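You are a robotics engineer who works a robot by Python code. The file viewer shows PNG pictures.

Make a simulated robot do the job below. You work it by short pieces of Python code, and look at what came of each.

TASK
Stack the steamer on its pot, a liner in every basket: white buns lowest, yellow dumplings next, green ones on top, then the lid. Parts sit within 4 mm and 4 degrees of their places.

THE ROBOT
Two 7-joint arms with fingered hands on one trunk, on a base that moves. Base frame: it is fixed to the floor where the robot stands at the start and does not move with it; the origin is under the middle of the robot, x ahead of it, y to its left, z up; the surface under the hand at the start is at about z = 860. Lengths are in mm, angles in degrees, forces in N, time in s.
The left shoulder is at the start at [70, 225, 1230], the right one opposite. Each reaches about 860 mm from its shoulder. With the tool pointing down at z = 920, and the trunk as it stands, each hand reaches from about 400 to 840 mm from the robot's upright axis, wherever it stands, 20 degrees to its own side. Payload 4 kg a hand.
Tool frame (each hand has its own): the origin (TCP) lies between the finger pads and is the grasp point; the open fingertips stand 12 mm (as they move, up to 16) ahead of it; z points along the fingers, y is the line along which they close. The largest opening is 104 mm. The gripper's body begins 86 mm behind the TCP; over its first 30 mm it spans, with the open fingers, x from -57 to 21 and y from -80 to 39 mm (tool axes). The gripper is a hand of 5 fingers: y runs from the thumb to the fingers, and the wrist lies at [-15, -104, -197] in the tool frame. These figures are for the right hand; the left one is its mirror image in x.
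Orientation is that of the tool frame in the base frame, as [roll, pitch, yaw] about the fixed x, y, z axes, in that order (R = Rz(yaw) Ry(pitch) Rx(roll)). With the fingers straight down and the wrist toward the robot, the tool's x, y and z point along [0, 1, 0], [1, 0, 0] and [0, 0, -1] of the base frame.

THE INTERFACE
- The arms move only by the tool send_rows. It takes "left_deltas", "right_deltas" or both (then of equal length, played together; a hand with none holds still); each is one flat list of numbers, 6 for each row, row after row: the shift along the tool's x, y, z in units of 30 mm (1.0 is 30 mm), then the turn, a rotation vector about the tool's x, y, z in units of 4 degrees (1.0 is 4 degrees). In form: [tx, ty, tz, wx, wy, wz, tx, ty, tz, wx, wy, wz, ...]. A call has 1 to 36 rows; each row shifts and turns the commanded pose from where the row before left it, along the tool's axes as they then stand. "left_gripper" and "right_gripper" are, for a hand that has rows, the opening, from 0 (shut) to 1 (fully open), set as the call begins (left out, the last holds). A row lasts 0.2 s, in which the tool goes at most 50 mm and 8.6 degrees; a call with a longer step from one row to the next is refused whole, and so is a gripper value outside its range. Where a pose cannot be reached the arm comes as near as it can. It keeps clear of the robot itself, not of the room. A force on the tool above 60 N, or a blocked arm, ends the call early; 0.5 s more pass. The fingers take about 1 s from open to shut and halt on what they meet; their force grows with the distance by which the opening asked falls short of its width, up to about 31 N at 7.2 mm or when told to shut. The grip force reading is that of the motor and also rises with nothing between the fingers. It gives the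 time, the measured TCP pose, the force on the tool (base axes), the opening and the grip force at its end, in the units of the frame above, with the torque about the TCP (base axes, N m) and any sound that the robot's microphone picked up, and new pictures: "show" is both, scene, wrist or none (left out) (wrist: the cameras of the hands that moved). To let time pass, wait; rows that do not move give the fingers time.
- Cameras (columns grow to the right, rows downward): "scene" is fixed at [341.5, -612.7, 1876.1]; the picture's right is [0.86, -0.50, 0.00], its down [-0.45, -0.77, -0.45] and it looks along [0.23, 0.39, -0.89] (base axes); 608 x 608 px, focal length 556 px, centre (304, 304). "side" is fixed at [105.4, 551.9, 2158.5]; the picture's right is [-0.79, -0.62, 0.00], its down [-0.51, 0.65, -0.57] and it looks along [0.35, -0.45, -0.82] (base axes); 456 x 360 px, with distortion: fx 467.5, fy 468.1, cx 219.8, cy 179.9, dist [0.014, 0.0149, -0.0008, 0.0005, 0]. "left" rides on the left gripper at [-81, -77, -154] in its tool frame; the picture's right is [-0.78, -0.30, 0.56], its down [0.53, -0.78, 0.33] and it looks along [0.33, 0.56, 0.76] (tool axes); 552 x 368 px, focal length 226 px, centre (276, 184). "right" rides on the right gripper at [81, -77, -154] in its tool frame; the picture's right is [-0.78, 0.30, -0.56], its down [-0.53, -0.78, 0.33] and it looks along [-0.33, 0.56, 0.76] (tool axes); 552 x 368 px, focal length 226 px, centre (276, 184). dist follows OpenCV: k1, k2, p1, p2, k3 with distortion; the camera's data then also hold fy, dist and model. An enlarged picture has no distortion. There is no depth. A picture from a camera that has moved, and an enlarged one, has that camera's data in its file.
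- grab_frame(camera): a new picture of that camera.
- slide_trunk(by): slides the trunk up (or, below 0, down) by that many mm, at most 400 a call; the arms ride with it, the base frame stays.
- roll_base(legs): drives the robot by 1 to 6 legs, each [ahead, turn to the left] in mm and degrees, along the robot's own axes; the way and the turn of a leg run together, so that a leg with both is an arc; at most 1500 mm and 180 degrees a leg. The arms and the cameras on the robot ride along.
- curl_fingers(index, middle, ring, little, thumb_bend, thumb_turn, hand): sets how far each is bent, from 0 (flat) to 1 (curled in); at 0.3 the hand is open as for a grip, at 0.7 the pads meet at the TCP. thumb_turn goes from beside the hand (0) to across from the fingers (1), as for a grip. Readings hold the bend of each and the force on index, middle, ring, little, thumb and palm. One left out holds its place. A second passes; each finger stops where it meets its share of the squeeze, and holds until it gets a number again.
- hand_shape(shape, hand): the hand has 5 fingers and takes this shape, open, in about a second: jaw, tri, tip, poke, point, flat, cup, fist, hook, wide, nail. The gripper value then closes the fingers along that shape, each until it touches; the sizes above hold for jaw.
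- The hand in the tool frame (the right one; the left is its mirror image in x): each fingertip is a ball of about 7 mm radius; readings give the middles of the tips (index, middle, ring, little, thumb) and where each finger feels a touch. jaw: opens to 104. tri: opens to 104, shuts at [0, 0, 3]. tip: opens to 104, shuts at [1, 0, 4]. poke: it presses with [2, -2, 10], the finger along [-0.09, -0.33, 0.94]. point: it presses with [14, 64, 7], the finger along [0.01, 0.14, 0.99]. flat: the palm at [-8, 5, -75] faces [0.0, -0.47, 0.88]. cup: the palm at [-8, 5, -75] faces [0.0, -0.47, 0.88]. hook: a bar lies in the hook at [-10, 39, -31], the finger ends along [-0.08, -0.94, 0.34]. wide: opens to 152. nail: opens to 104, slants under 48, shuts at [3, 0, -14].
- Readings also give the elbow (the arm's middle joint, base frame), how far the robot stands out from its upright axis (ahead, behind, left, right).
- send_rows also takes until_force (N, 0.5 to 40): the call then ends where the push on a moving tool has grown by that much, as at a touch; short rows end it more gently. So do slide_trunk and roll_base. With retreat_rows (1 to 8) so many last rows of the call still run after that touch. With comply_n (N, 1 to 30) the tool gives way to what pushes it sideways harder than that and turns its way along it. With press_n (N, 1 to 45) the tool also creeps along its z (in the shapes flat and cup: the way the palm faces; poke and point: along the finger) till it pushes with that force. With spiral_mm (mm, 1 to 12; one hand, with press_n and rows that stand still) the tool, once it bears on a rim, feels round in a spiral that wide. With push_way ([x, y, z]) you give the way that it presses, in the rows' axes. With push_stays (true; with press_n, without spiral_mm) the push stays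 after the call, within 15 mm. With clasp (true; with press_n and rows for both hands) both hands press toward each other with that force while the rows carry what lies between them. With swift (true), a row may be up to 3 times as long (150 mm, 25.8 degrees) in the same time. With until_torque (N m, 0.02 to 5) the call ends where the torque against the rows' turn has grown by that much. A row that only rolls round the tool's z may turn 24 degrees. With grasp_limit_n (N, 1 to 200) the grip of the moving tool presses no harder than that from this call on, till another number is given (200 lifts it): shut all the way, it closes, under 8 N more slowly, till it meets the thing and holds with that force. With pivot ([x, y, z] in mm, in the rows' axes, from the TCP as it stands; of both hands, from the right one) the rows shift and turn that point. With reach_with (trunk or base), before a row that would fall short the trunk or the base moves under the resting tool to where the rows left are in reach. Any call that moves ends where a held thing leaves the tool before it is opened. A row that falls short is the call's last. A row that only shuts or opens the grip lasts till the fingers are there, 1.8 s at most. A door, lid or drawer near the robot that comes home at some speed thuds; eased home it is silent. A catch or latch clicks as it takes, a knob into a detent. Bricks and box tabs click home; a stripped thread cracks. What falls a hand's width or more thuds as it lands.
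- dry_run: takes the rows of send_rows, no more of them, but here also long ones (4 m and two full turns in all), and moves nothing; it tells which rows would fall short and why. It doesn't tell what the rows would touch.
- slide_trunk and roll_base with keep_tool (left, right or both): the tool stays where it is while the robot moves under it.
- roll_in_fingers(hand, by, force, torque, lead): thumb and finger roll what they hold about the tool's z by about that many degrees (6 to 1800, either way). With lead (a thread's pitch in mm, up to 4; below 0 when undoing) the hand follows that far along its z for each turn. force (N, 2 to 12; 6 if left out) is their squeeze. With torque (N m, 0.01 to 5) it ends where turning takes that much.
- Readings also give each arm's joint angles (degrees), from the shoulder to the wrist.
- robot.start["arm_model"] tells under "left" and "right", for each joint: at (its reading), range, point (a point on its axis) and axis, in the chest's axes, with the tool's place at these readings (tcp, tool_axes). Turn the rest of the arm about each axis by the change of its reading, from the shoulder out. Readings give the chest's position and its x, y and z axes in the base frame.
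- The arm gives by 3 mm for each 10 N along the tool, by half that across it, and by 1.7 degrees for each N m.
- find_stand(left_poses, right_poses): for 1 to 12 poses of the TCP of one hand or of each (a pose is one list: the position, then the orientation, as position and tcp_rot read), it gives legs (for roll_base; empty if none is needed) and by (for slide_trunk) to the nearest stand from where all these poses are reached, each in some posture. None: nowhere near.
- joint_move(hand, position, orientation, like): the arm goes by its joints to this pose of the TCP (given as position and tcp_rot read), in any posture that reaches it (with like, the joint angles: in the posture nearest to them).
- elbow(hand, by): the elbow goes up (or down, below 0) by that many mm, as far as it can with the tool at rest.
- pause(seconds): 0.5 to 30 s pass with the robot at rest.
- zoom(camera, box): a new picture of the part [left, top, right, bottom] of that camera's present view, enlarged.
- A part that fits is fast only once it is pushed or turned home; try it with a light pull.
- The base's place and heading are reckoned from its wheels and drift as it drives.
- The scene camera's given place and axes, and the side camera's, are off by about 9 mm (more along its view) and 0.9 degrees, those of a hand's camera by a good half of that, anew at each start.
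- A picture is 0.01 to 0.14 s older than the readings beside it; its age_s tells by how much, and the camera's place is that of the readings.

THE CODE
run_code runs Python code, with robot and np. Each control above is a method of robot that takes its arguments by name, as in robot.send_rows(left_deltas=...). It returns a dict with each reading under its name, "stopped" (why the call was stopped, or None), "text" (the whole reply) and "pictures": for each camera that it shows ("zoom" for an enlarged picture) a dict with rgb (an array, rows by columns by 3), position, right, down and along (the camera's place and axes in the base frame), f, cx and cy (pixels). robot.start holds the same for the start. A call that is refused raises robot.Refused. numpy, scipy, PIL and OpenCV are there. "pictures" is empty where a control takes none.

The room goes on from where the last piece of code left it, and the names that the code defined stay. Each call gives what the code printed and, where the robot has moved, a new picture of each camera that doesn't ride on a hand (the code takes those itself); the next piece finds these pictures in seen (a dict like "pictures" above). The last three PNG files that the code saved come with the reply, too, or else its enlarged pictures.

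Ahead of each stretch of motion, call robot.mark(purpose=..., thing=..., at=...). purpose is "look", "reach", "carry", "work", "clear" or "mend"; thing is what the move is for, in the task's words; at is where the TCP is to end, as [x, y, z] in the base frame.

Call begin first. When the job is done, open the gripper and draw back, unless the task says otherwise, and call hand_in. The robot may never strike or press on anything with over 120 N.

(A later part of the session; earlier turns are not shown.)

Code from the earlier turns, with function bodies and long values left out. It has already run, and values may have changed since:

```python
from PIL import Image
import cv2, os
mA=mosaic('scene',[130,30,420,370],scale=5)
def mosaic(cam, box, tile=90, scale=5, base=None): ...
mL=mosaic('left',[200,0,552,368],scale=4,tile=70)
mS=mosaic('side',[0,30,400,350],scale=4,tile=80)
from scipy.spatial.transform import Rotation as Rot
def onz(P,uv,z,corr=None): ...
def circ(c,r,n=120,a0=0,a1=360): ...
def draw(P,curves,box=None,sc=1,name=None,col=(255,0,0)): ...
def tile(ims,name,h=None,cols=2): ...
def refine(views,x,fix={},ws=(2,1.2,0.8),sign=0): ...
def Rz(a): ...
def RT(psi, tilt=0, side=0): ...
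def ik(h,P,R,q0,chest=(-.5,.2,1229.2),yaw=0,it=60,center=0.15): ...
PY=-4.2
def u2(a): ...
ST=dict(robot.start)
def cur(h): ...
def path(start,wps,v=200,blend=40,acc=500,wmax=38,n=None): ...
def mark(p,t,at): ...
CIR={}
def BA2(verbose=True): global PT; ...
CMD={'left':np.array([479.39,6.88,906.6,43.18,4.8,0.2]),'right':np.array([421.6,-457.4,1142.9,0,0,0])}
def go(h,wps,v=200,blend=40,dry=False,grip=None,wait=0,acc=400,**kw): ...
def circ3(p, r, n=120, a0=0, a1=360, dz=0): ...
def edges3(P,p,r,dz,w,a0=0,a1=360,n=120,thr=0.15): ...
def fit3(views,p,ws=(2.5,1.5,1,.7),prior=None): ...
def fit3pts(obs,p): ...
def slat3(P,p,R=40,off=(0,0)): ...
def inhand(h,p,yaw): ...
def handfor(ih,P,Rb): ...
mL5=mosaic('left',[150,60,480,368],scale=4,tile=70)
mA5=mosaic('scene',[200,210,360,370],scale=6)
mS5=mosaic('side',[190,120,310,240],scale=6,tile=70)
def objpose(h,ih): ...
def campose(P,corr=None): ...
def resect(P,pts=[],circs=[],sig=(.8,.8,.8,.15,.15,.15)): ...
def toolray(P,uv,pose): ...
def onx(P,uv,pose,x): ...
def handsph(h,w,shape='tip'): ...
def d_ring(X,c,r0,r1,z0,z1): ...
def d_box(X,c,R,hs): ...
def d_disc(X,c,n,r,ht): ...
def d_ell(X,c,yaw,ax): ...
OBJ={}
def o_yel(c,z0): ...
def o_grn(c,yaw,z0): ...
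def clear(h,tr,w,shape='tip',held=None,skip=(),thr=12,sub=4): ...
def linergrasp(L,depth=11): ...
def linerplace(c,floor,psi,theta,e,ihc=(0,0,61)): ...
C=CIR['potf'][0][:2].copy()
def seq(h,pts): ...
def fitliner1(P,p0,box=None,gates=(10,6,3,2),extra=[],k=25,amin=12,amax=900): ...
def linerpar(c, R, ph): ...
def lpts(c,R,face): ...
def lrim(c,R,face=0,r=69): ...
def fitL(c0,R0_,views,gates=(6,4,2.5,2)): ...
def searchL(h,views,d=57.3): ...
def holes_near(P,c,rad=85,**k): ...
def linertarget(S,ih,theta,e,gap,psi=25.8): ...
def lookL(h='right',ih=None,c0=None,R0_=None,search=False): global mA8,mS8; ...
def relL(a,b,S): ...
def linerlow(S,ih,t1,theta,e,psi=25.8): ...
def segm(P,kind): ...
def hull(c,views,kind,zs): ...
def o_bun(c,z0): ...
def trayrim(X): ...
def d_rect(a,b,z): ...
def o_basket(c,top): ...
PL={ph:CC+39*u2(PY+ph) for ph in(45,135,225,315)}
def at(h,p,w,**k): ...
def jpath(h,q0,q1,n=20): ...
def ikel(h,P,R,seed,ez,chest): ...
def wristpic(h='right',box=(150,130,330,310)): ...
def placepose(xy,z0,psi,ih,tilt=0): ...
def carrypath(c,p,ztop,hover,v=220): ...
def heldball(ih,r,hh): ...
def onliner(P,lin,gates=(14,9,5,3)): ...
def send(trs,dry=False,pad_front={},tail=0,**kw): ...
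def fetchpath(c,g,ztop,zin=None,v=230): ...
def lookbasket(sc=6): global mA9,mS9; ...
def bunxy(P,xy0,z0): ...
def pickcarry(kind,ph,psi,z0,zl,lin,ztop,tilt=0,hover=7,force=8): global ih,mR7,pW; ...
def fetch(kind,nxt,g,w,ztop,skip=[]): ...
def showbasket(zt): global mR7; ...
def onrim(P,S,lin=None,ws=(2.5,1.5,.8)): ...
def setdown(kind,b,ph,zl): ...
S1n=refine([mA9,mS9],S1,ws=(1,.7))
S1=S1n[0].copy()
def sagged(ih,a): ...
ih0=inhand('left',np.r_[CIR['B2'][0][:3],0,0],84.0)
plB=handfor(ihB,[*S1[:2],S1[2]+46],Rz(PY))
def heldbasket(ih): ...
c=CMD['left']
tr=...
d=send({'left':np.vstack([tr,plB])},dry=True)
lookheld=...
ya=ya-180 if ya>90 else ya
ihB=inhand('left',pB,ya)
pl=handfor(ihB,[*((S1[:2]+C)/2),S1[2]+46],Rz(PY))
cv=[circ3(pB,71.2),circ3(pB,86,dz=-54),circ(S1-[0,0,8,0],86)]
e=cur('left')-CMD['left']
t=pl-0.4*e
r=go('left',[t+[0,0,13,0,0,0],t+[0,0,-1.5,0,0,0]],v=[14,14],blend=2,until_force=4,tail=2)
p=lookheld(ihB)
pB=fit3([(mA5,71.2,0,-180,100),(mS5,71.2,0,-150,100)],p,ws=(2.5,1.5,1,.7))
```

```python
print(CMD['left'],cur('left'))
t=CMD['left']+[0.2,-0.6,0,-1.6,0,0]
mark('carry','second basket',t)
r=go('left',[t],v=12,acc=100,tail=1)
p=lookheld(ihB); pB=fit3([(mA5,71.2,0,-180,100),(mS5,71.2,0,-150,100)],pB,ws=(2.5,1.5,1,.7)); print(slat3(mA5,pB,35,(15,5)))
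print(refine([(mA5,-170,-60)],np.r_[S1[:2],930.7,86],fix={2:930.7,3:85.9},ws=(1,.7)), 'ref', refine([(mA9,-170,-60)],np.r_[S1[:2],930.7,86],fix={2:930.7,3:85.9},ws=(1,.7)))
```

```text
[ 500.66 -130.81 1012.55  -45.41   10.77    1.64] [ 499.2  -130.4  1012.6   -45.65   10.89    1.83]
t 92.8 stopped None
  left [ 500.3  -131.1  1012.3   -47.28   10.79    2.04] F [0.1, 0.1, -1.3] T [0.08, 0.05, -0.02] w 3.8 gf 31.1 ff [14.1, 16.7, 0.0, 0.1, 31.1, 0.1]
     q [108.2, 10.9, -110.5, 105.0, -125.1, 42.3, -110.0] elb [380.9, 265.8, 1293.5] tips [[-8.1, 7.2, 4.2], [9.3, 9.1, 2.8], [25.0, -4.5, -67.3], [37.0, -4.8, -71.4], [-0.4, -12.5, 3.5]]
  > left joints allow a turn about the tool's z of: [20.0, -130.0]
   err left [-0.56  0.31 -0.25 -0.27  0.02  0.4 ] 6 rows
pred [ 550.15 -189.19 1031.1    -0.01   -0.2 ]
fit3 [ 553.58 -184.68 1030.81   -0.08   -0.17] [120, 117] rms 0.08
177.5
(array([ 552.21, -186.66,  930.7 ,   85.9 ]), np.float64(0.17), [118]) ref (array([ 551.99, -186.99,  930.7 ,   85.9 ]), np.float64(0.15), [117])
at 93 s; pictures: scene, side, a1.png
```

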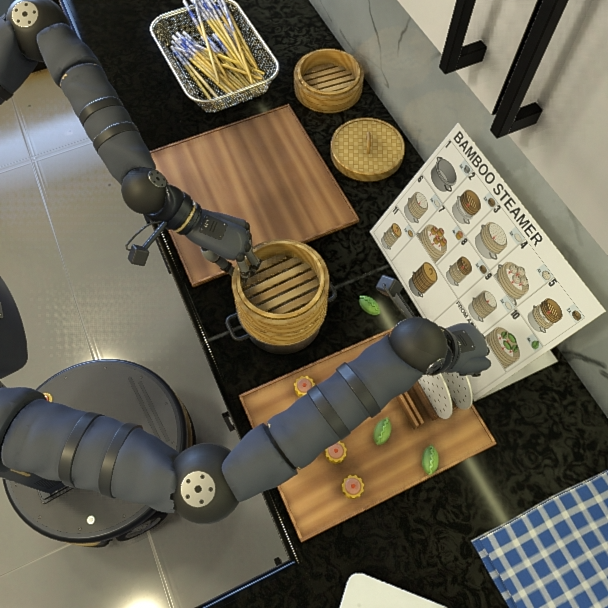

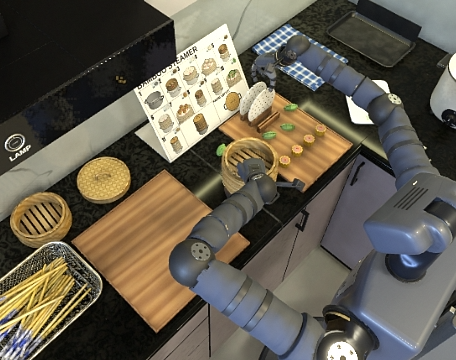

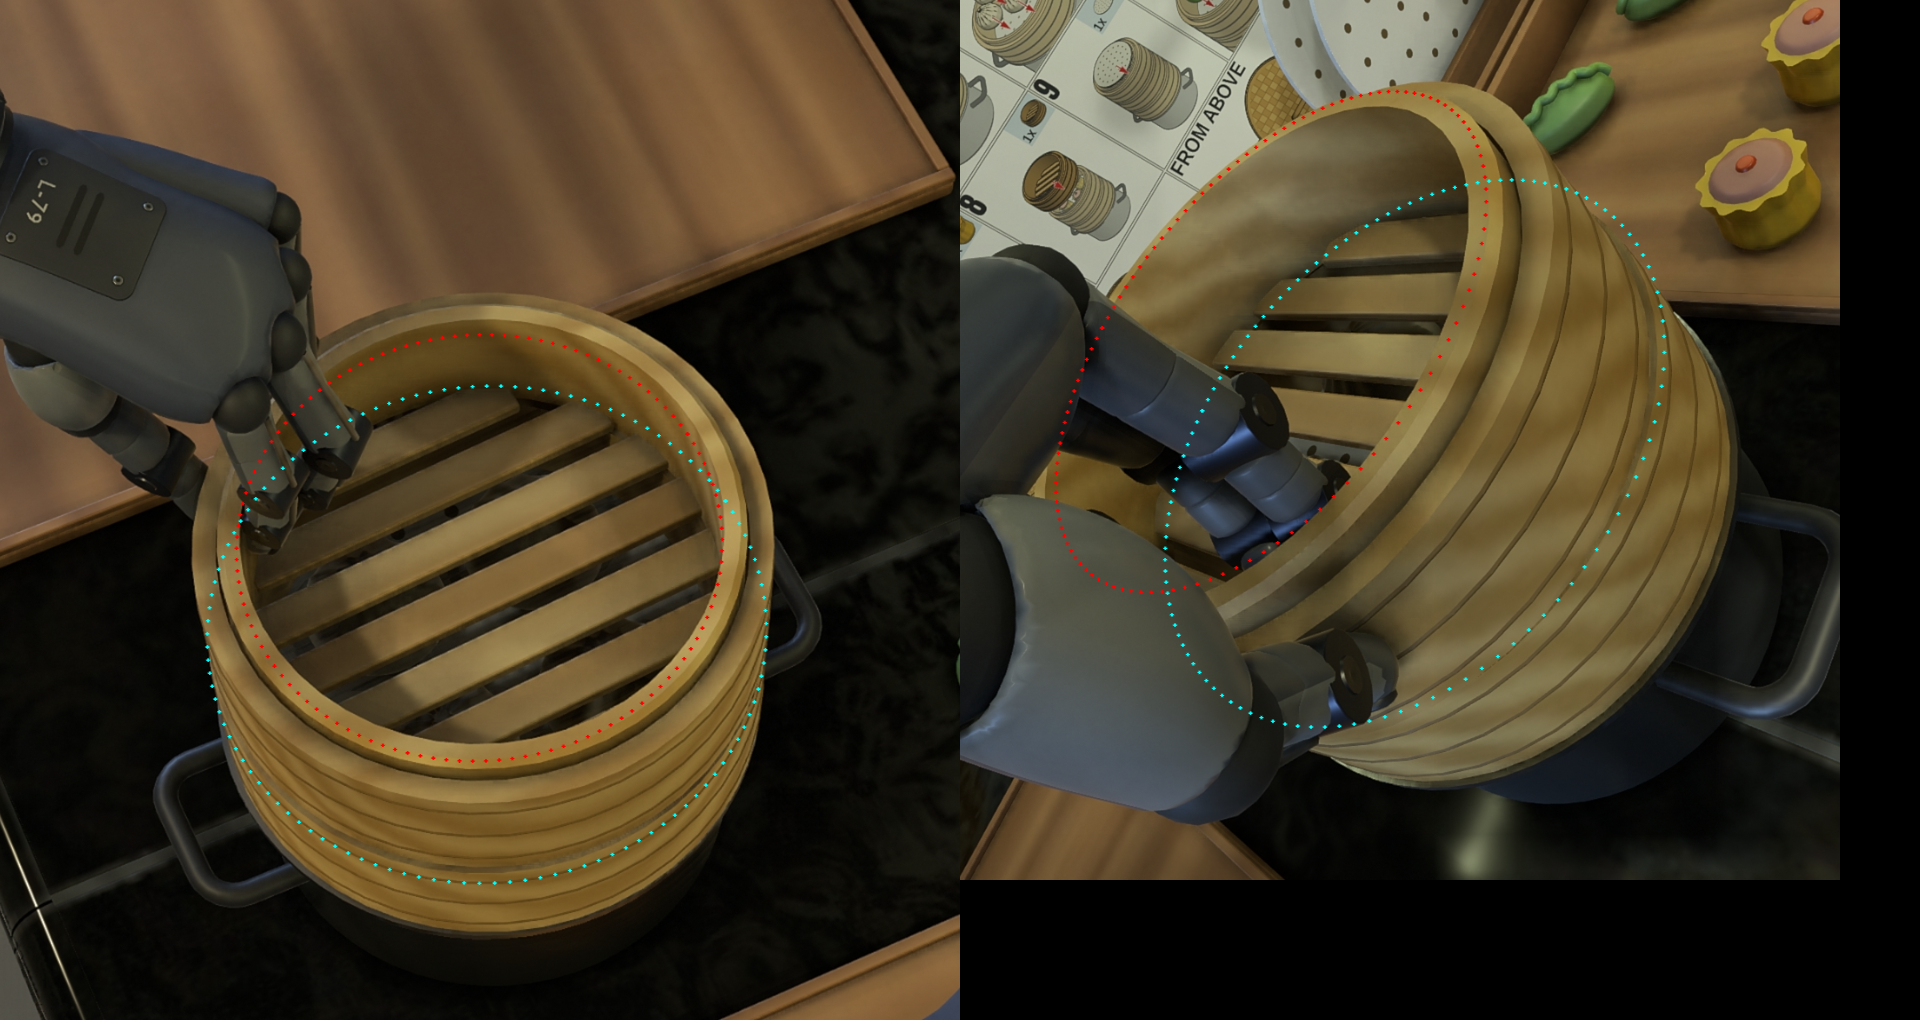

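```python
t=CMD['left']+[-0.8,0.6,2.6,0.9,0,0]
mark('mend','second basket',t)
r=go('left',[t],v=12,acc=100,tail=2); print(r.get('left_mean force'))
p=lookheld(ihB); pB=fit3([(mA5,71.2,0,-180,100),(mS5,71.2,0,-150,100)],(pB+p)/2,ws=(3.5,2.5,1.5,1,.7)); print(slat3(mA5,pB,35,(15,5)))
cv=[circ3(pB,71.2),circ3(pB,86,dz=-54),circ(S1-[0,0,8,0],86)]
tile([draw(mA5,cv),draw(mS5,cv)],'a1.png')
```

```text
t 93.9 stopped None
  left [ 497.7  -130.3  1014.9   -46.47   10.99    1.94] F [0.1, -1.4, -0.5] T [0.08, 0.1, -0.07] w 4.1 gf 31.6 ff [13.7, 17.9, 0.0, 0.0, 31.6, 0.1]
     q [108.4, 10.9, -110.2, 105.5, -125.5, 43.3, -108.9] elb [382.0, 268.5, 1292.3] tips [[-8.1, 7.2, 4.2], [9.3, 9.1, 2.8], [25.0, -4.5, -67.3], [37.0, -4.8, -71.4], [-0.4, -12.5, 3.5]]
  > left joints allow a turn about the tool's z of: [20.0, -130.0]
   err left [-2.36  0.51 -0.25 -0.36  0.22  0.29] 5 rows
[-0.15, -0.84, -1.53]
pred [ 548.32 -187.62 1033.98   -0.22   -0.27]
fit3 [ 552.85 -184.03 1032.88    0.29   -0.48] [120, 118] rms 0.12
177.75
at 94 s; pictures: scene, side, a1.png
```

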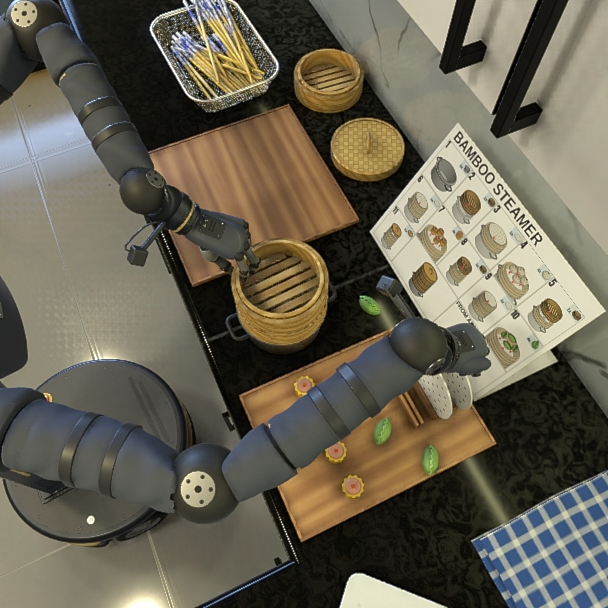

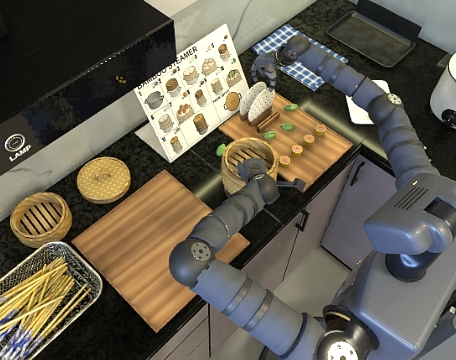

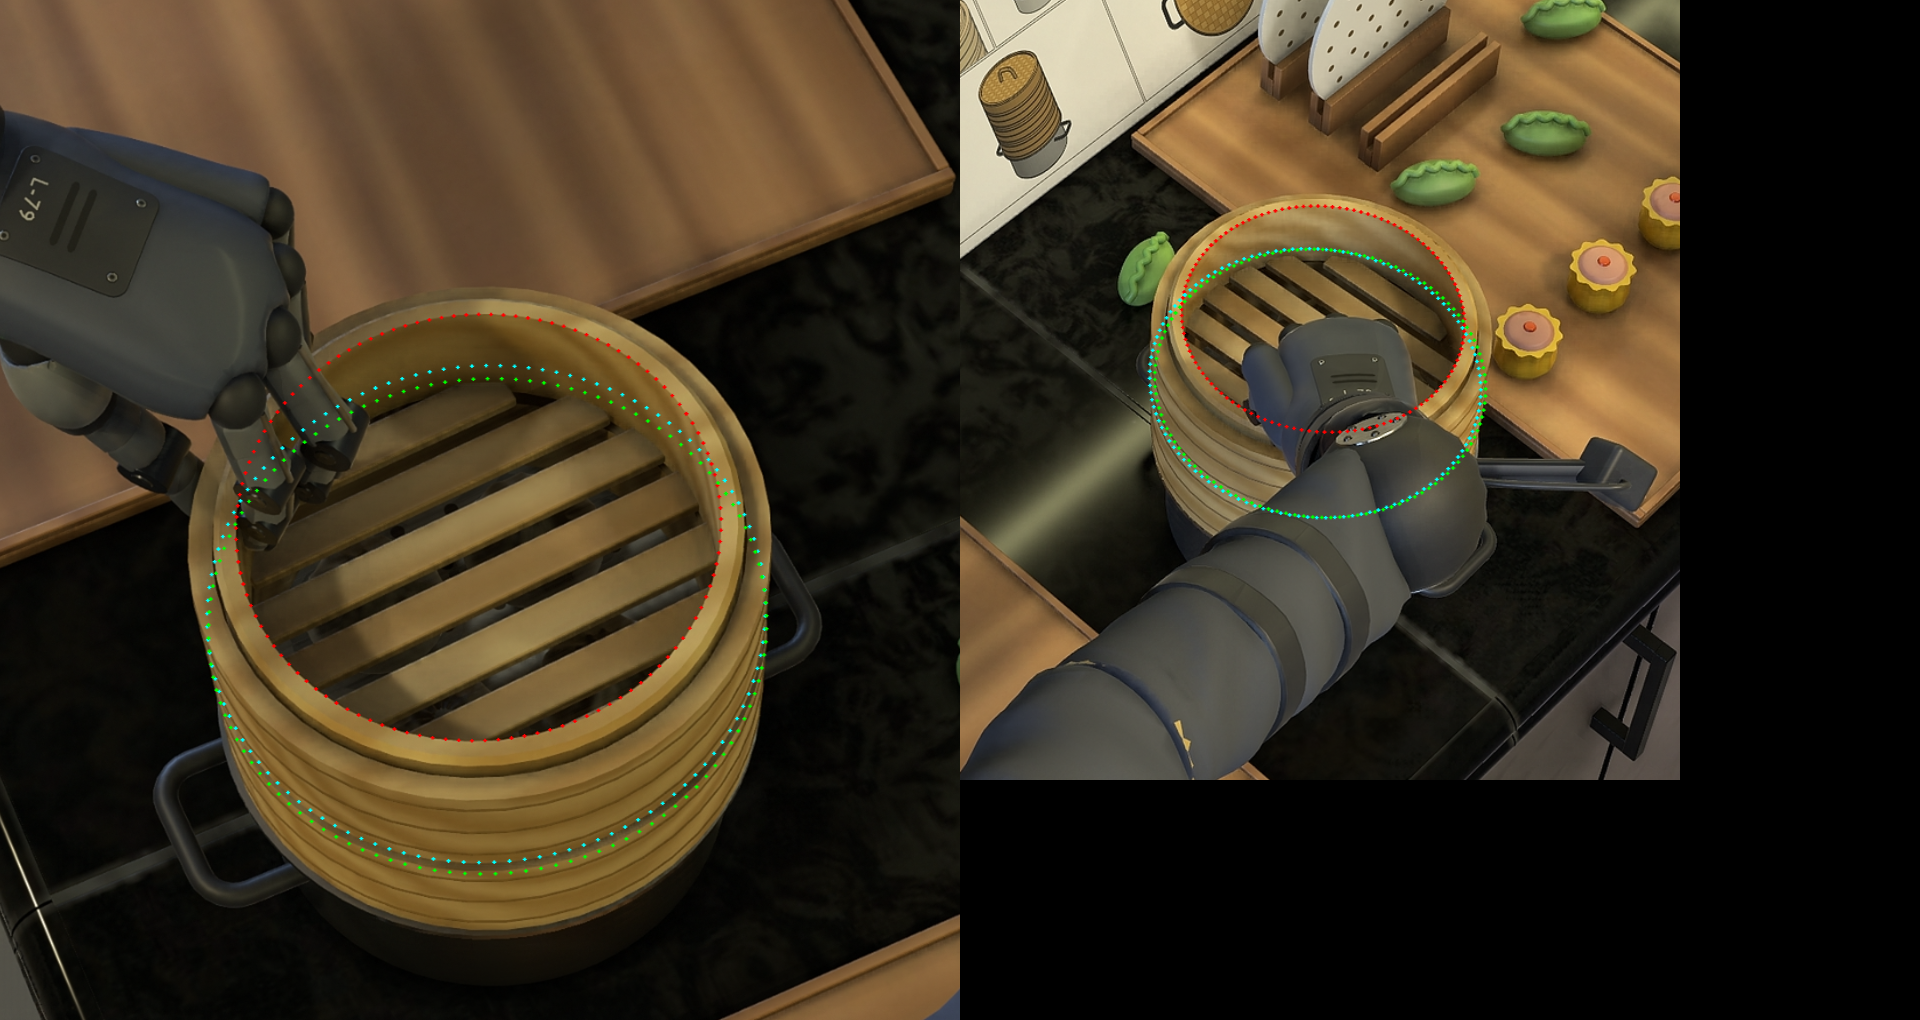

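```python
c=CMD['left']; t1=c+[0,0,-2.8,-1,0,0]; t2=t1+np.r_[1.2*u2(160),0,-1.5,0,0]
mark('mend','second basket',t2)
r=go('left',[t1,t2],v=8,acc=100,blend=0.5,tail=2,grasp_limit_n=10); print(r.get('left_mean force'))
p=lookheld(ihB); pB=fit3([(mA5,71.2,0,-180,100),(mS5,71.2,0,-150,100)],pB-[1,1,2,0,0],ws=(3,2,1.5,1,.7)); print(slat3(mA5,pB,35,(15,5)))
print(refine([(mA5,-170,-60)],np.r_[S1[:2],930.7,86],fix={2:930.7,3:85.9},ws=(1,.7)))
cv=[circ3(pB,71.2),circ3(pB,86,dz=-54),circ(S1-[0,0,8,0],86)]
tile([draw(mA5,cv,[130,250,850,1020],sc=.8),draw(mS5,cv,[150,150,600,620],sc=1.3)],'a1.png')
```

```text
t 96.3 stopped None
  left [ 498.7  -130.4  1013.1   -48.94   11.19    2.24] F [0.0, -0.1, 0.8] T [0.07, 0.05, -0.02] w 6.2 gf 9.7 ff [3.9, 6.7, 0.1, 0.1, 10.8, 0.0]
     q [108.1, 11.6, -110.7, 105.6, -125.7, 41.0, -111.1] elb [382.8, 272.8, 1288.2] tips [[-9.4, 8.8, 5.0], [9.3, 9.1, 2.8], [25.0, -4.5, -67.3], [37.0, -4.8, -71.4], [-0.2, -14.8, 3.4]]
  > left joints allow a turn about the tool's z of: [20.0, -140.0]
   err left [-0.23 -0.    0.75 -0.33  0.42  0.6 ] 11 rows
[1.08, -0.42, 0.45]
pred [ 546.75 -189.81 1032.42   -0.18   -0.62]
fit3 [ 551.14 -183.11 1030.78   -0.05   -0.13] [120, 118] rms 0.09
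177.5
(array([ 552.71, -186.6 ,  930.7 ,   85.9 ]), np.float64(0.47), [98])
at 96 s; pictures: scene, side, a1.png
```

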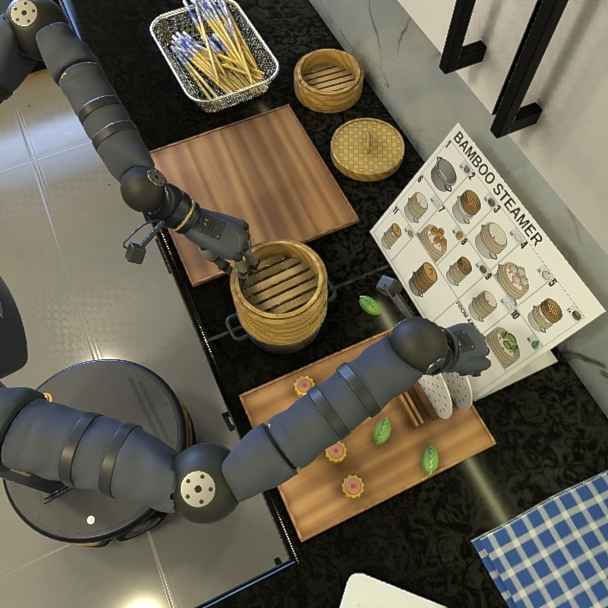

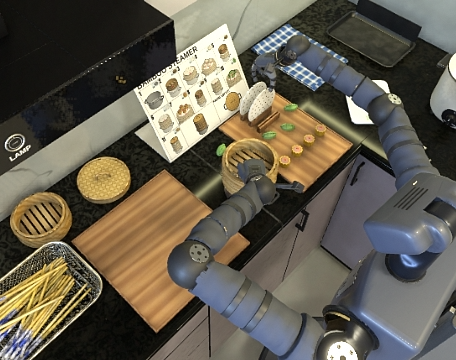

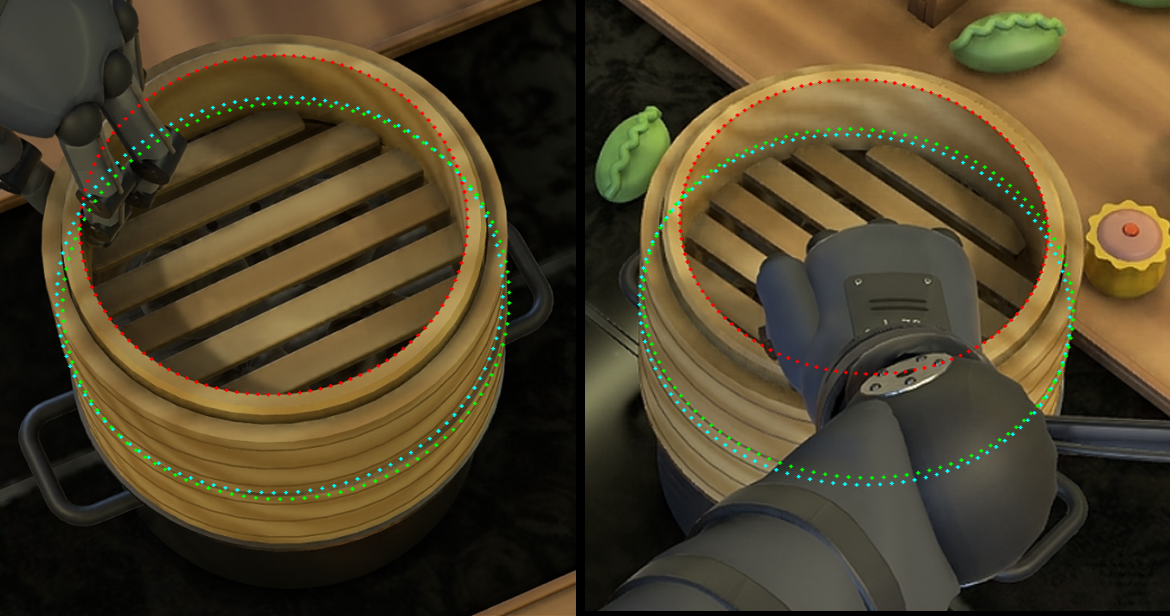

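```python
mAn=mosaic('scene',[210,200,350,350],scale=6); mSn=mosaic('side',[205,120,295,215],scale=9,tile=70)
def shift(Pa,Pb,box):
    a=Pa['rgb'][box[1]:box[3],box[0]:box[2]].astype(np.float32).mean(2); m=12
    b_=Pb['rgb'][box[1]-m:box[3]+m,box[0]-m:box[2]+m].astype(np.float32).mean(2)
    s=cv2.matchTemplate(b_,a,cv2.TM_CCOEFF_NORMED); j,i=np.unravel_index(s.argmax(),s.shape); return i-m,j-m,round(float(s.max()),2)
print('pot handle scene',shift(mA9,mAn,[85,700,170,790]),'side',shift(mS9,mSn,[590,660,680,770]))
print('S1 wall scene',shift(mA9,mAn,[330,845,540,885]),shift(mA9,mAn,[200,770,300,850]),shift(mA9,mAn,[590,760,670,840]))
tile([draw(mA9,[],[80,420,780,900],sc=1.3),draw(mAn,[],[80,420,780,900],sc=1.3),draw(mS9,[],[100,380,760,820],sc=1.38),draw(mSn,[],[100,380,760,820],sc=1.38)],'a1.png')
```

```text
pot handle scene (np.int64(0), np.int64(0), 1.0) side (np.int64(0), np.int64(0), 0.58)
S1 wall scene (np.int64(-4), np.int64(-3), 0.96) (np.int64(0), np.int64(-1), 0.97) (np.int64(2), np.int64(-7), 0.97)
at 96 s; pictures: a1.png
```

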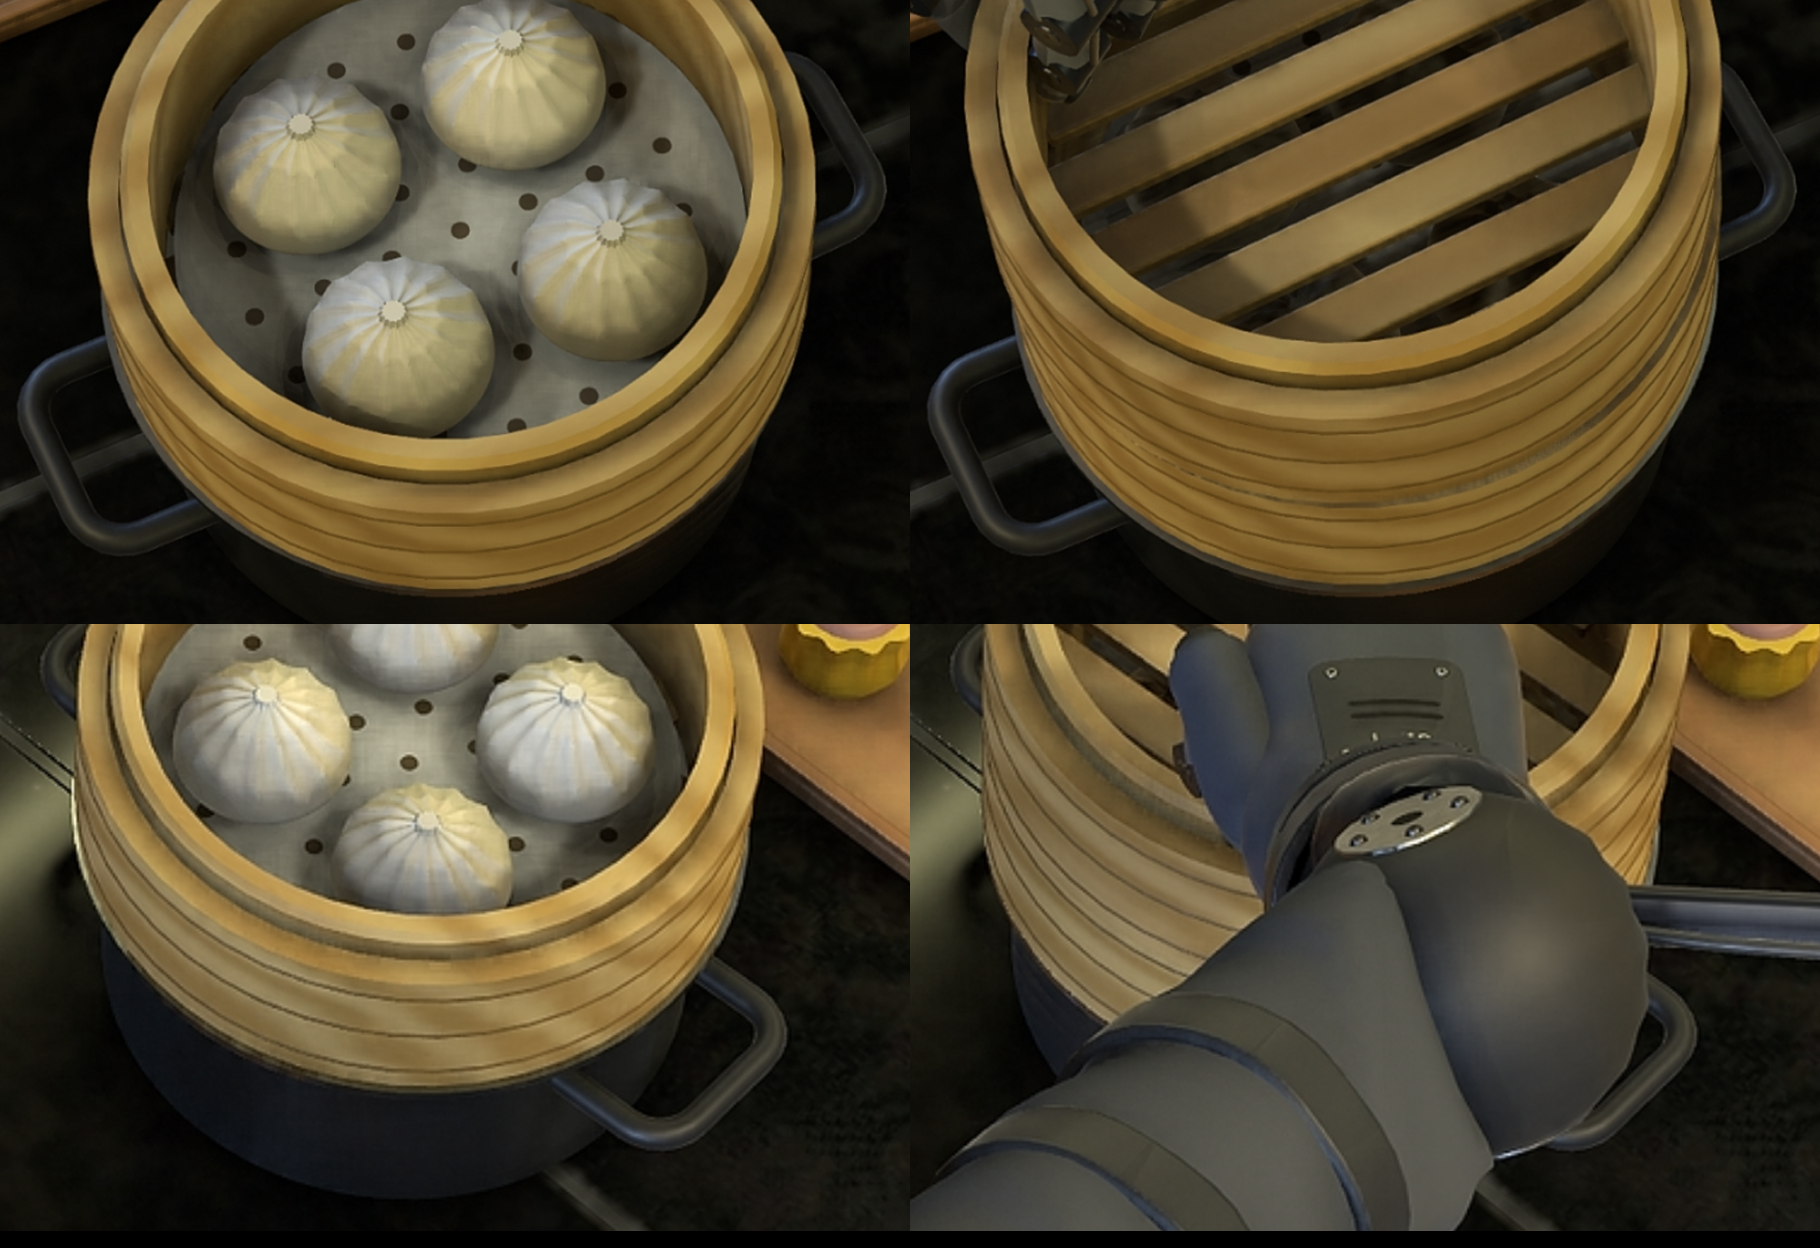

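```python
t=CMD['left']+[1.0,-3.0,0,0,0,0]
mark('mend','second basket',t)
r=go('left',[t],v=8,acc=100,tail=1); print(r.get('left_mean force'))
p=lookheld(ihB); pB=fit3([(mA5,71.2,0,-180,100),(mS5,71.2,0,-150,100)],pB+[1,-2,0,0,0],ws=(3,2,1.5,1,.7)); print(slat3(mA5,pB,35,(15,5)))
mAn=mosaic('scene',[210,200,350,350],scale=6)
print('S1 wall scene',shift(mA9,mAn,[330,845,540,885]),shift(mA9,mAn,[200,770,300,850]),shift(mA9,mAn,[590,760,670,840]))
Image.fromarray(draw(mAn,[],[80,420,780,900],sc=1.3)).save('a1.png')
```

```text
t 97.4 stopped None
  left [ 499.1  -133.1  1013.2   -48.94   11.19    2.24] F [0.3, 0.4, 0.7] T [0.01, 0.02, 0.03] w 6.2 gf 10.2 ff [3.8, 6.5, 0.0, 0.0, 10.8, 0.1]
     q [108.0, 11.0, -110.6, 105.0, -125.4, 41.0, -111.3] elb [383.5, 271.7, 1289.2] tips [[-9.4, 8.8, 5.0], [9.3, 9.1, 2.8], [25.0, -4.5, -67.3], [37.0, -4.8, -71.4], [-0.2, -14.8, 3.4]]
  > left joints allow a turn about the tool's z of: [20.0, -130.0]
   err left [-0.83  0.3   0.85 -0.33  0.42  0.6 ] 4 rows
None
pred [ 547.15 -192.51 1032.52   -0.18   -0.62]
fit3 [ 551.82 -186.36 1030.81   -0.06   -0.14] [120, 118] rms 0.08
177.25
S1 wall scene (np.int64(-2), np.int64(-3), 0.97) (np.int64(0), np.int64(-1), 0.97) (np.int64(0), np.int64(-5), 0.98)
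at 97 s; pictures: scene, side, a1.png
```

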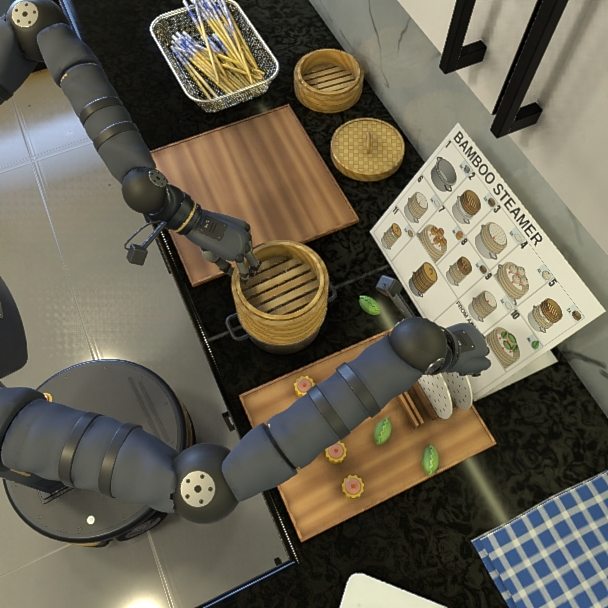

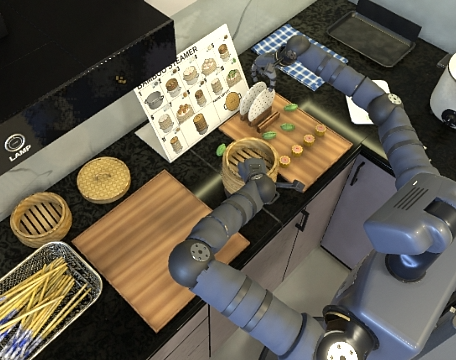

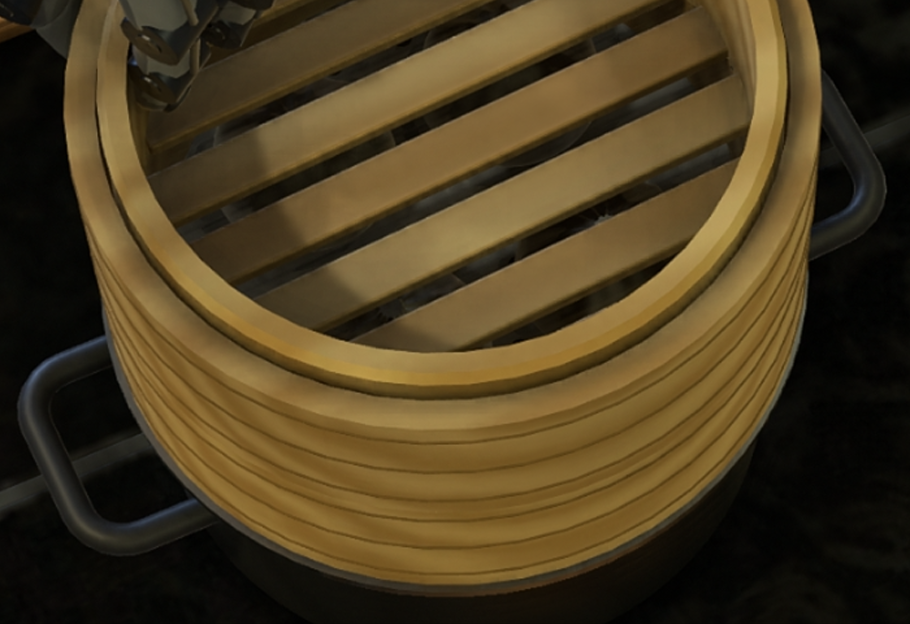

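```python
S2=np.r_[pB[:3],71.2]
e1=onz(mA,(150,1000),861);e2=onz(mA,(400,1580),861); print('counter edge',e1,e2)
lidf=refine([mA,mS,mL],[941,91,885,86]); print(lidf)
LID=lidf[0]
def feas(h,P,R,seeds,chest,yaw):
    out=[]
    for s in seeds:
        q,e,mg,el=ik(h,P,R,s,chest=chest,yaw=yaw,it=40)
        if np.sign(q[5])==np.sign(s[5]) and q[1]<90: out.append((mg if e<0.5 else -e,q,el))
    return max(out,key=lambda o:o[0]) if out else (-999,np.zeros(7),0)
LS=[[100,15,-110,100,-120,45,-110],[95,20,-100,40,-110,70,-110]]; RS=[[60,44,-55,88,92,-76,-30]]
B3c=CIR['B3'][0]
for bx,by,hd in [(110,0,0),(110,30,-15),(110,60,-25),(100,100,-35),(120,0,-25)]:
    chs=np.array([bx,by,1194.]); print('stand',bx,by,hd)
    o=[]
    for nm,P,R in [('B3pick',[*(B3c[:2]-78*u2(-10)),897],RT(-10,10)),('B3pl',[*(C-78*u2(-4)),1059],RT(-4,10)),('B3pick-30',[*(B3c[:2]-78*u2(-30)),897],RT(-30,10)),('B3pl-24',[*(C-78*u2(-24)),1059],RT(-24,10))]+[('lid%d'%t,[941,91,905],RT(-32,t)) for t in(0,15,30)]+[('lidpl%d'%t,[*C,1112],RT(-94,t)) for t in(0,15,30)]:
        m,q,el=feas('left',P,R,LS,chs,hd); o.append('%s %.0f(j4 %.0f j7 %.0f)'%(nm,m,q[3],q[6]))
    print('  L',', '.join(o)); o=[]
    for nm,P,R in [('L3',[743,-462,999],RT(-6)),('L3up',[743,-462,1060],RT(-6)),('Lpl86',[548,-230,1105],RT(86,58)),('G0',[717,-254,874],RT(105)),('G3',[636,-567,881],RT(58)),('p41',[*PL[135],1052],RT(41)),('p131',[*PL[45],1052],RT(131)),('p131up',[*PL[45],1120],RT(131)),('p-49',[*PL[45],1052],RT(-49))]:
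        m,q,el=feas('right',P,R,RS,chs,hd); o.append('%s %.0f(j4 %.0f)'%(nm,m,q[3]))
    print('  R',', '.join(o))
```

```text
counter edge [424.54 140.73 861.  ] [ 397.22 -163.52  861.  ]
(array([939.96,  92.9 , 884.92,  86.18]), np.float64(0.39), [118, 117, 84])
stand 110 0 0
  L B3pick -25(j4 40 j7 -171), B3pl 6(j4 107 j7 -57), B3pick-30 -142(j4 14 j7 -171), B3pl-24 19(j4 119 j7 -72), lid0 -135(j4 26 j7 -164), lid15 -85(j4 10 j7 -171), lid30 -999(j4 0 j7 0), lidpl0 -36(j4 80 j7 -171), lidpl15 -39(j4 89 j7 -171), lidpl30 -50(j4 95 j7 -171)
  R L3 48(j4 80), L3up 41(j4 78), Lpl86 31(j4 101), G0 24(j4 46), G3 30(j4 41), p41 9(j4 135), p131 17(j4 89), p131up 12(j4 86), p-49 14(j4 121)
stand 110 30 -15
  L B3pick 13(j4 65 j7 -159), B3pl 13(j4 110 j7 -50), B3pick-30 -95(j4 35 j7 -171), B3pl-24 21(j4 123 j7 -64), lid0 -50(j4 19 j7 -171), lid15 -22(j4 49 j7 -171), lid30 32(j4 58 j7 -135), lidpl0 -18(j4 92 j7 -171), lidpl15 -20(j4 101 j7 -171), lidpl30 -27(j4 107 j7 -171)
  R L3 49(j4 58), L3up 44(j4 56), Lpl86 25(j4 85), G0 -32(j4 26), G3 -29(j4 5), p41 22(j4 122), p131 13(j4 71), p131up 8(j4 67), p-49 17(j4 110)
stand 110 60 -25
  L B3pick 25(j4 76 j7 -147), B3pl 17(j4 110 j7 -47), B3pick-30 -73(j4 55 j7 -171), B3pl-24 20(j4 124 j7 -59), lid0 -16(j4 46 j7 -171), lid15 10(j4 62 j7 -162), lid30 21(j4 70 j7 -135), lidpl0 -8(j4 97 j7 -171), lidpl15 -7(j4 106 j7 -171), lidpl30 -9(j4 112 j7 -171)
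  R L3 25(j4 27), L3up 22(j4 24), Lpl86 19(j4 69), G0 -68(j4 3), G3 -79(j4 3), p41 31(j4 113), p131 7(j4 54), p131up 2(j4 49), p-49 18(j4 102)
stand 100 100 -35
  L B3pick 34(j4 82 j7 -138), B3pl 22(j4 109 j7 -46), B3pick-30 -74(j4 63 j7 -171), B3pl-24 21(j4 123 j7 -58), lid0 -3(j4 54 j7 -171), lid15 24(j4 69 j7 -148), lid30 14(j4 75 j7 -132), lidpl0 -2(j4 98 j7 -171), lidpl15 1(j4 107 j7 -171), lidpl30 5(j4 114 j7 -167)
  R L3 -70(j4 3), L3up -70(j4 3), Lpl86 7(j4 37), G0 -124(j4 3), G3 -145(j4 3), p41 42(j4 99), p131 -28(j4 11), p131up -16(j4 26), p-49 19(j4 91)
stand 120 0 -25
  L B3pick 7(j4 73 j7 -165), B3pl 20(j4 124 j7 -40), B3pick-30 -96(j4 44 j7 -171), B3pl-24 8(j4 136 j7 -55), lid0 -21(j4 53 j7 -171), lid15 -3(j4 67 j7 -171), lid30 26(j4 73 j7 -138), lidpl0 -5(j4 108 j7 -171), lidpl15 -8(j4 116 j7 -171), lidpl30 -15(j4 121 j7 -171)
  R L3 43(j4 50), L3up 42(j4 49), Lpl86 27(j4 81), G0 -47(j4 5), G3 -33(j4 3), p41 28(j4 116), p131 12(j4 60), p131up 7(j4 55), p-49 19(j4 101)
at 97 s; pictures: none, as the robot has not moved
```

```python
LF=[[75,25,-70,70,70,-70,20]]
for bx,by,hd in [(110,0,0),(125,0,-8),(115,-12,-10),(110,20,-10),(100,-10,-15),(90,-10,-8)]:
  for cz in (1194.,1130):
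    chs=np.array([bx,by,cz]); print('stand',bx,by,hd,cz)
    o=[]
    for nm,P,R in [('B3pick',[*(B3c[:2]-78*u2(-10)),897],RT(-10,10)),('B3pl',[*(C-78*u2(-4)),1059],RT(-4,10)),('B3pick-25',[*(B3c[:2]-78*u2(-25)),897],RT(-25,10)),('B3pl-19',[*(C-78*u2(-19)),1105],RT(-19,10))]+[('lid%d'%t,[940,93,905],RT(-32,t)) for t in(15,30)]+[('lidpl%d'%t,[*C,1112],RT(-94,t)) for t in(15,30)]:
        m,q,el=feas('left',P,R,LF,chs,hd); o.append('%s %.0f(j4 %.0f)'%(nm,m,q[3]))
    print('  L',', '.join(o)); o=[]
    for nm,P,R in [('L3',[743,-462,999],RT(-6)),('Lpl86',[548,-230,1105],RT(86,58)),('G0',[717,-254,874],RT(105)),('G3',[636,-567,881],RT(58)),('p41',[*PL[135],1052],RT(41)),('p41up',[*PL[135],1120],RT(41)),('p131',[*PL[45],1052],RT(131)),('p131up',[*PL[45],1120],RT(131))]:
        m,q,el=feas('right',P,R,RS,chs,hd); o.append('%s %.0f(j4 %.0f)'%(nm,m,q[3]))
    print('  R',', '.join(o))
```

```text
stand 110 0 0 1194.0
  L B3pick 38(j4 40), B3pl 7(j4 107), B3pick-25 -22(j4 3), B3pl-19 18(j4 115), lid15 -36(j4 3), lid30 25(j4 27), lidpl15 29(j4 90), lidpl30 34(j4 96)
  R L3 48(j4 80), Lpl86 31(j4 101), G0 24(j4 46), G3 30(j4 41), p41 9(j4 135), p41up 13(j4 131), p131 17(j4 89), p131up 12(j4 86)
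stand 110 0 0 1130
  L B3pick 44(j4 46), B3pl 9(j4 104), B3pick-25 14(j4 16), B3pl-19 21(j4 110), lid15 -2(j4 7), lid30 37(j4 39), lidpl15 27(j4 86), lidpl30 32(j4 93)
  R L3 41(j4 78), Lpl86 32(j4 102), G0 20(j4 51), G3 26(j4 46), p41 13(j4 131), p41up 20(j4 124), p131 13(j4 86), p131up 8(j4 80)
stand 125 0 -8 1194.0
  L B3pick 58(j4 60), B3pl 11(j4 113), B3pick-25 41(j4 43), B3pl-19 23(j4 121), lid15 43(j4 45), lid30 52(j4 54), lidpl15 40(j4 101), lidpl30 37(j4 107)
  R L3 47(j4 76), Lpl86 31(j4 98), G0 22(j4 37), G3 29(j4 37), p41 12(j4 132), p41up 16(j4 128), p131 17(j4 84), p131up 12(j4 81)
stand 125 0 -8 1130
  L B3pick 62(j4 64), B3pl 14(j4 110), B3pick-25 46(j4 48), B3pl-19 26(j4 116), lid15 48(j4 50), lid30 57(j4 61), lidpl15 38(j4 97), lidpl30 40(j4 104)
  R L3 41(j4 75), Lpl86 32(j4 100), G0 19(j4 43), G3 25(j4 42), p41 16(j4 128), p41up 23(j4 121), p131 13(j4 81), p131up 7(j4 75)
stand 115 -12 -10 1194.0
  L B3pick 55(j4 57), B3pl 15(j4 116), B3pick-25 36(j4 38), B3pl-19 20(j4 124), lid15 41(j4 43), lid30 51(j4 53), lidpl15 41(j4 103), lidpl30 36(j4 108)
  R L3 47(j4 73), Lpl86 31(j4 96), G0 21(j4 23), G3 30(j4 34), p41 16(j4 128), p41up 20(j4 124), p131 16(j4 79), p131up 12(j4 75)
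stand 115 -12 -10 1130
  L B3pick 59(j4 61), B3pl 18(j4 113), B3pick-25 42(j4 44), B3pl-19 25(j4 119), lid15 47(j4 49), lid30 58(j4 60), lidpl15 42(j4 99), lidpl30 38(j4 106)
  R L3 42(j4 71), Lpl86 32(j4 97), G0 18(j4 33), G3 26(j4 40), p41 20(j4 124), p41up 26(j4 118), p131 12(j4 76), p131up 7(j4 69)
stand 110 20 -10 1194.0
  L B3pick 57(j4 59), B3pl 12(j4 109), B3pick-25 40(j4 42), B3pl-19 23(j4 117), lid15 38(j4 40), lid30 49(j4 51), lidpl15 39(j4 97), lidpl30 41(j4 103)
  R L3 48(j4 66), Lpl86 27(j4 91), G0 -4(j4 12), G3 -10(j4 18), p41 17(j4 127), p41up 21(j4 123), p131 14(j4 78), p131up 10(j4 74)
stand 110 20 -10 1130
  L B3pick 61(j4 63), B3pl 14(j4 106), B3pick-25 45(j4 47), B3pl-19 26(j4 113), lid15 43(j4 45), lid30 55(j4 58), lidpl15 37(j4 93), lidpl30 42(j4 101)
  R L3 43(j4 65), Lpl86 28(j4 92), G0 15(j4 21), G3 8(j4 10), p41 21(j4 123), p41up 27(j4 117), p131 10(j4 74), p131up 5(j4 68)
stand 100 -10 -15 1194.0
  L B3pick 55(j4 57), B3pl 20(j4 118), B3pick-25 36(j4 38), B3pl-19 19(j4 125), lid15 43(j4 45), lid30 53(j4 55), lidpl15 40(j4 104), lidpl30 34(j4 110)
  R L3 49(j4 61), Lpl86 29(j4 87), G0 -27(j4 5), G3 -12(j4 19), p41 23(j4 121), p41up 27(j4 117), p131 14(j4 67), p131up 9(j4 64)
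stand 100 -10 -15 1130
  L B3pick 59(j4 61), B3pl 22(j4 115), B3pick-25 42(j4 44), B3pl-19 23(j4 121), lid15 48(j4 50), lid30 59(j4 61), lidpl15 44(j4 100), lidpl30 37(j4 107)
  R L3 43(j4 59), Lpl86 30(j4 89), G0 -18(j4 5), G3 5(j4 7), p41 27(j4 117), p41up 33(j4 111), p131 9(j4 64), p131up 4(j4 57)
stand 90 -10 -8 1194.0
  L B3pick 41(j4 43), B3pl 16(j4 112), B3pick-25 -5(j4 12), B3pl-19 24(j4 120), lid15 7(j4 9), lid30 34(j4 36), lidpl15 40(j4 95), lidpl30 43(j4 101)
  R L3 48(j4 67), Lpl86 30(j4 92), G0 -25(j4 3), G3 16(j4 18), p41 19(j4 125), p41up 23(j4 121), p131 15(j4 74), p131up 10(j4 70)
stand 90 -10 -8 1130
  L B3pick 46(j4 48), B3pl 19(j4 110), B3pick-25 19(j4 21), B3pl-19 27(j4 115), lid15 25(j4 27), lid30 43(j4 45), lidpl15 38(j4 91), lidpl30 43(j4 98)
  R L3 42(j4 65), Lpl86 31(j4 93), G0 -1(j4 7), G3 24(j4 29), p41 23(j4 121), p41up 29(j4 115), p131 10(j4 70), p131up 5(j4 64)
at 97 s; pictures: none, as the robot has not moved
```

```python
OBJ['S2']=o_basket(S2,S2[2])
ch=np.array(ST['chest position']); c=CMD['left']
A_=c+np.r_[-8*u2(-49),55,0,0,0]
qA,e,mg,el=ik('left',A_[:3],RT(*A_[3:]),ST['left_joint angles'],chest=ch,center=0); print(qA,e,el)
for P,ps,ti in [([660,230,1060],-12,10),([620,200,1060],-30,20),([680,250,1040],-12,25)]:
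  for ez in(1080,1160):
    q1,e,el=ikel('left',np.array(P,float),RT(ps,ti),[70,30,-70,85,55,-70,30],ez,ch)
    T,E=jpath('left',qA,q1)
    print(P,ps,ti,np.round(q1),round(e,1),np.round(el)); print(np.round(T[::3,:3]).tolist()); clear('left',T,42,'tri',thr=60,sub=1)
    L_=np.array(P)-A_[:3]; d=T[:,:3]-A_[:3]; print('  dev',np.linalg.norm(d-np.outer(np.clip(d@L_/(L_@L_),0,1),L_),axis=1).max())
```

```text
[ 115.44   12.63 -108.62  105.33 -113.06   40.8  -117.33] 1.5591094734074492e-13 [ 365.94  278.64 1328.76]
[660, 230, 1060] -12 10 [ 61.  39. -38.  94.  47. -78.  22.] 0.0 [ 307.  424. 1080.]
[[495.0, -127.0, 1067.0], [424.0, -202.0, 1151.0], [446.0, -203.0, 1296.0], [555.0, -114.0, 1391.0], [676.0, 22.0, 1372.0], [736.0, 143.0, 1258.0], [711.0, 211.0, 1125.0]]
clear left : S2~index 34.2@0.0/20
  dev 339.8594793709343
[660, 230, 1060] -12 10 [ 79.  49. -68.  94.  59. -64.  34.] 0.0 [ 295.  463. 1160.]
[[495.0, -127.0, 1067.0], [444.0, -178.0, 1129.0], [475.0, -181.0, 1244.0], [576.0, -111.0, 1324.0], [683.0, 11.0, 1313.0], [733.0, 130.0, 1224.0], [708.0, 207.0, 1115.0]]
clear left : S2~index 34.2@0.0/20
  dev 281.93319403230555
[620, 200, 1060] -30 20 [ 55.  50. -40. 105.  62. -60.  12.] 0.0 [ 261.  468. 1080.]
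[[495.0, -127.0, 1067.0], [419.0, -188.0, 1134.0], [435.0, -187.0, 1259.0], [534.0, -111.0, 1341.0], [644.0, 7.0, 1322.0], [697.0, 114.0, 1224.0], [671.0, 180.0, 1112.0]]
clear left : S2~index 34.2@0.0/20
  dev 286.24827100002113
[620, 200, 1060] -30 20 [ 77.  59. -71. 105.  68. -45.  21.] 0.0 [ 253.  497. 1160.]
[[495.0, -127.0, 1067.0], [439.0, -162.0, 1113.0], [458.0, -164.0, 1208.0], [543.0, -106.0, 1277.0], [637.0, -5.0, 1271.0], [684.0, 101.0, 1198.0], [663.0, 174.0, 1106.0]]
clear left : S2~middle 33.5@1.0/20
  dev 230.28665536484704
[680, 250, 1040] -12 25 [ 56.  50. -46.  99.  42. -53.  31.] 0.0 [ 263.  466. 1080.]
[[495.0, -127.0, 1067.0], [434.0, -184.0, 1126.0], [456.0, -186.0, 1238.0], [551.0, -115.0, 1314.0], [659.0, 4.0, 1303.0], [721.0, 125.0, 1216.0], [714.0, 214.0, 1103.0]]
clear left : S2~index 34.2@0.0/20
  dev 270.0544555871085
[680, 250, 1040] -12 25 [ 79.  57. -78.  99.  44. -42.  47.] 0.0 [ 263.  490. 1160.]
[[495.0, -127.0, 1067.0], [454.0, -159.0, 1107.0], [481.0, -160.0, 1189.0], [564.0, -105.0, 1249.0], [657.0, -3.0, 1245.0], [710.0, 111.0, 1182.0], [707.0, 206.0, 1093.0]]
clear left : S2~middle 33.9@1.0/20
  dev 211.96392519148853
at 97 s; pictures: none, as the robot has not moved
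```

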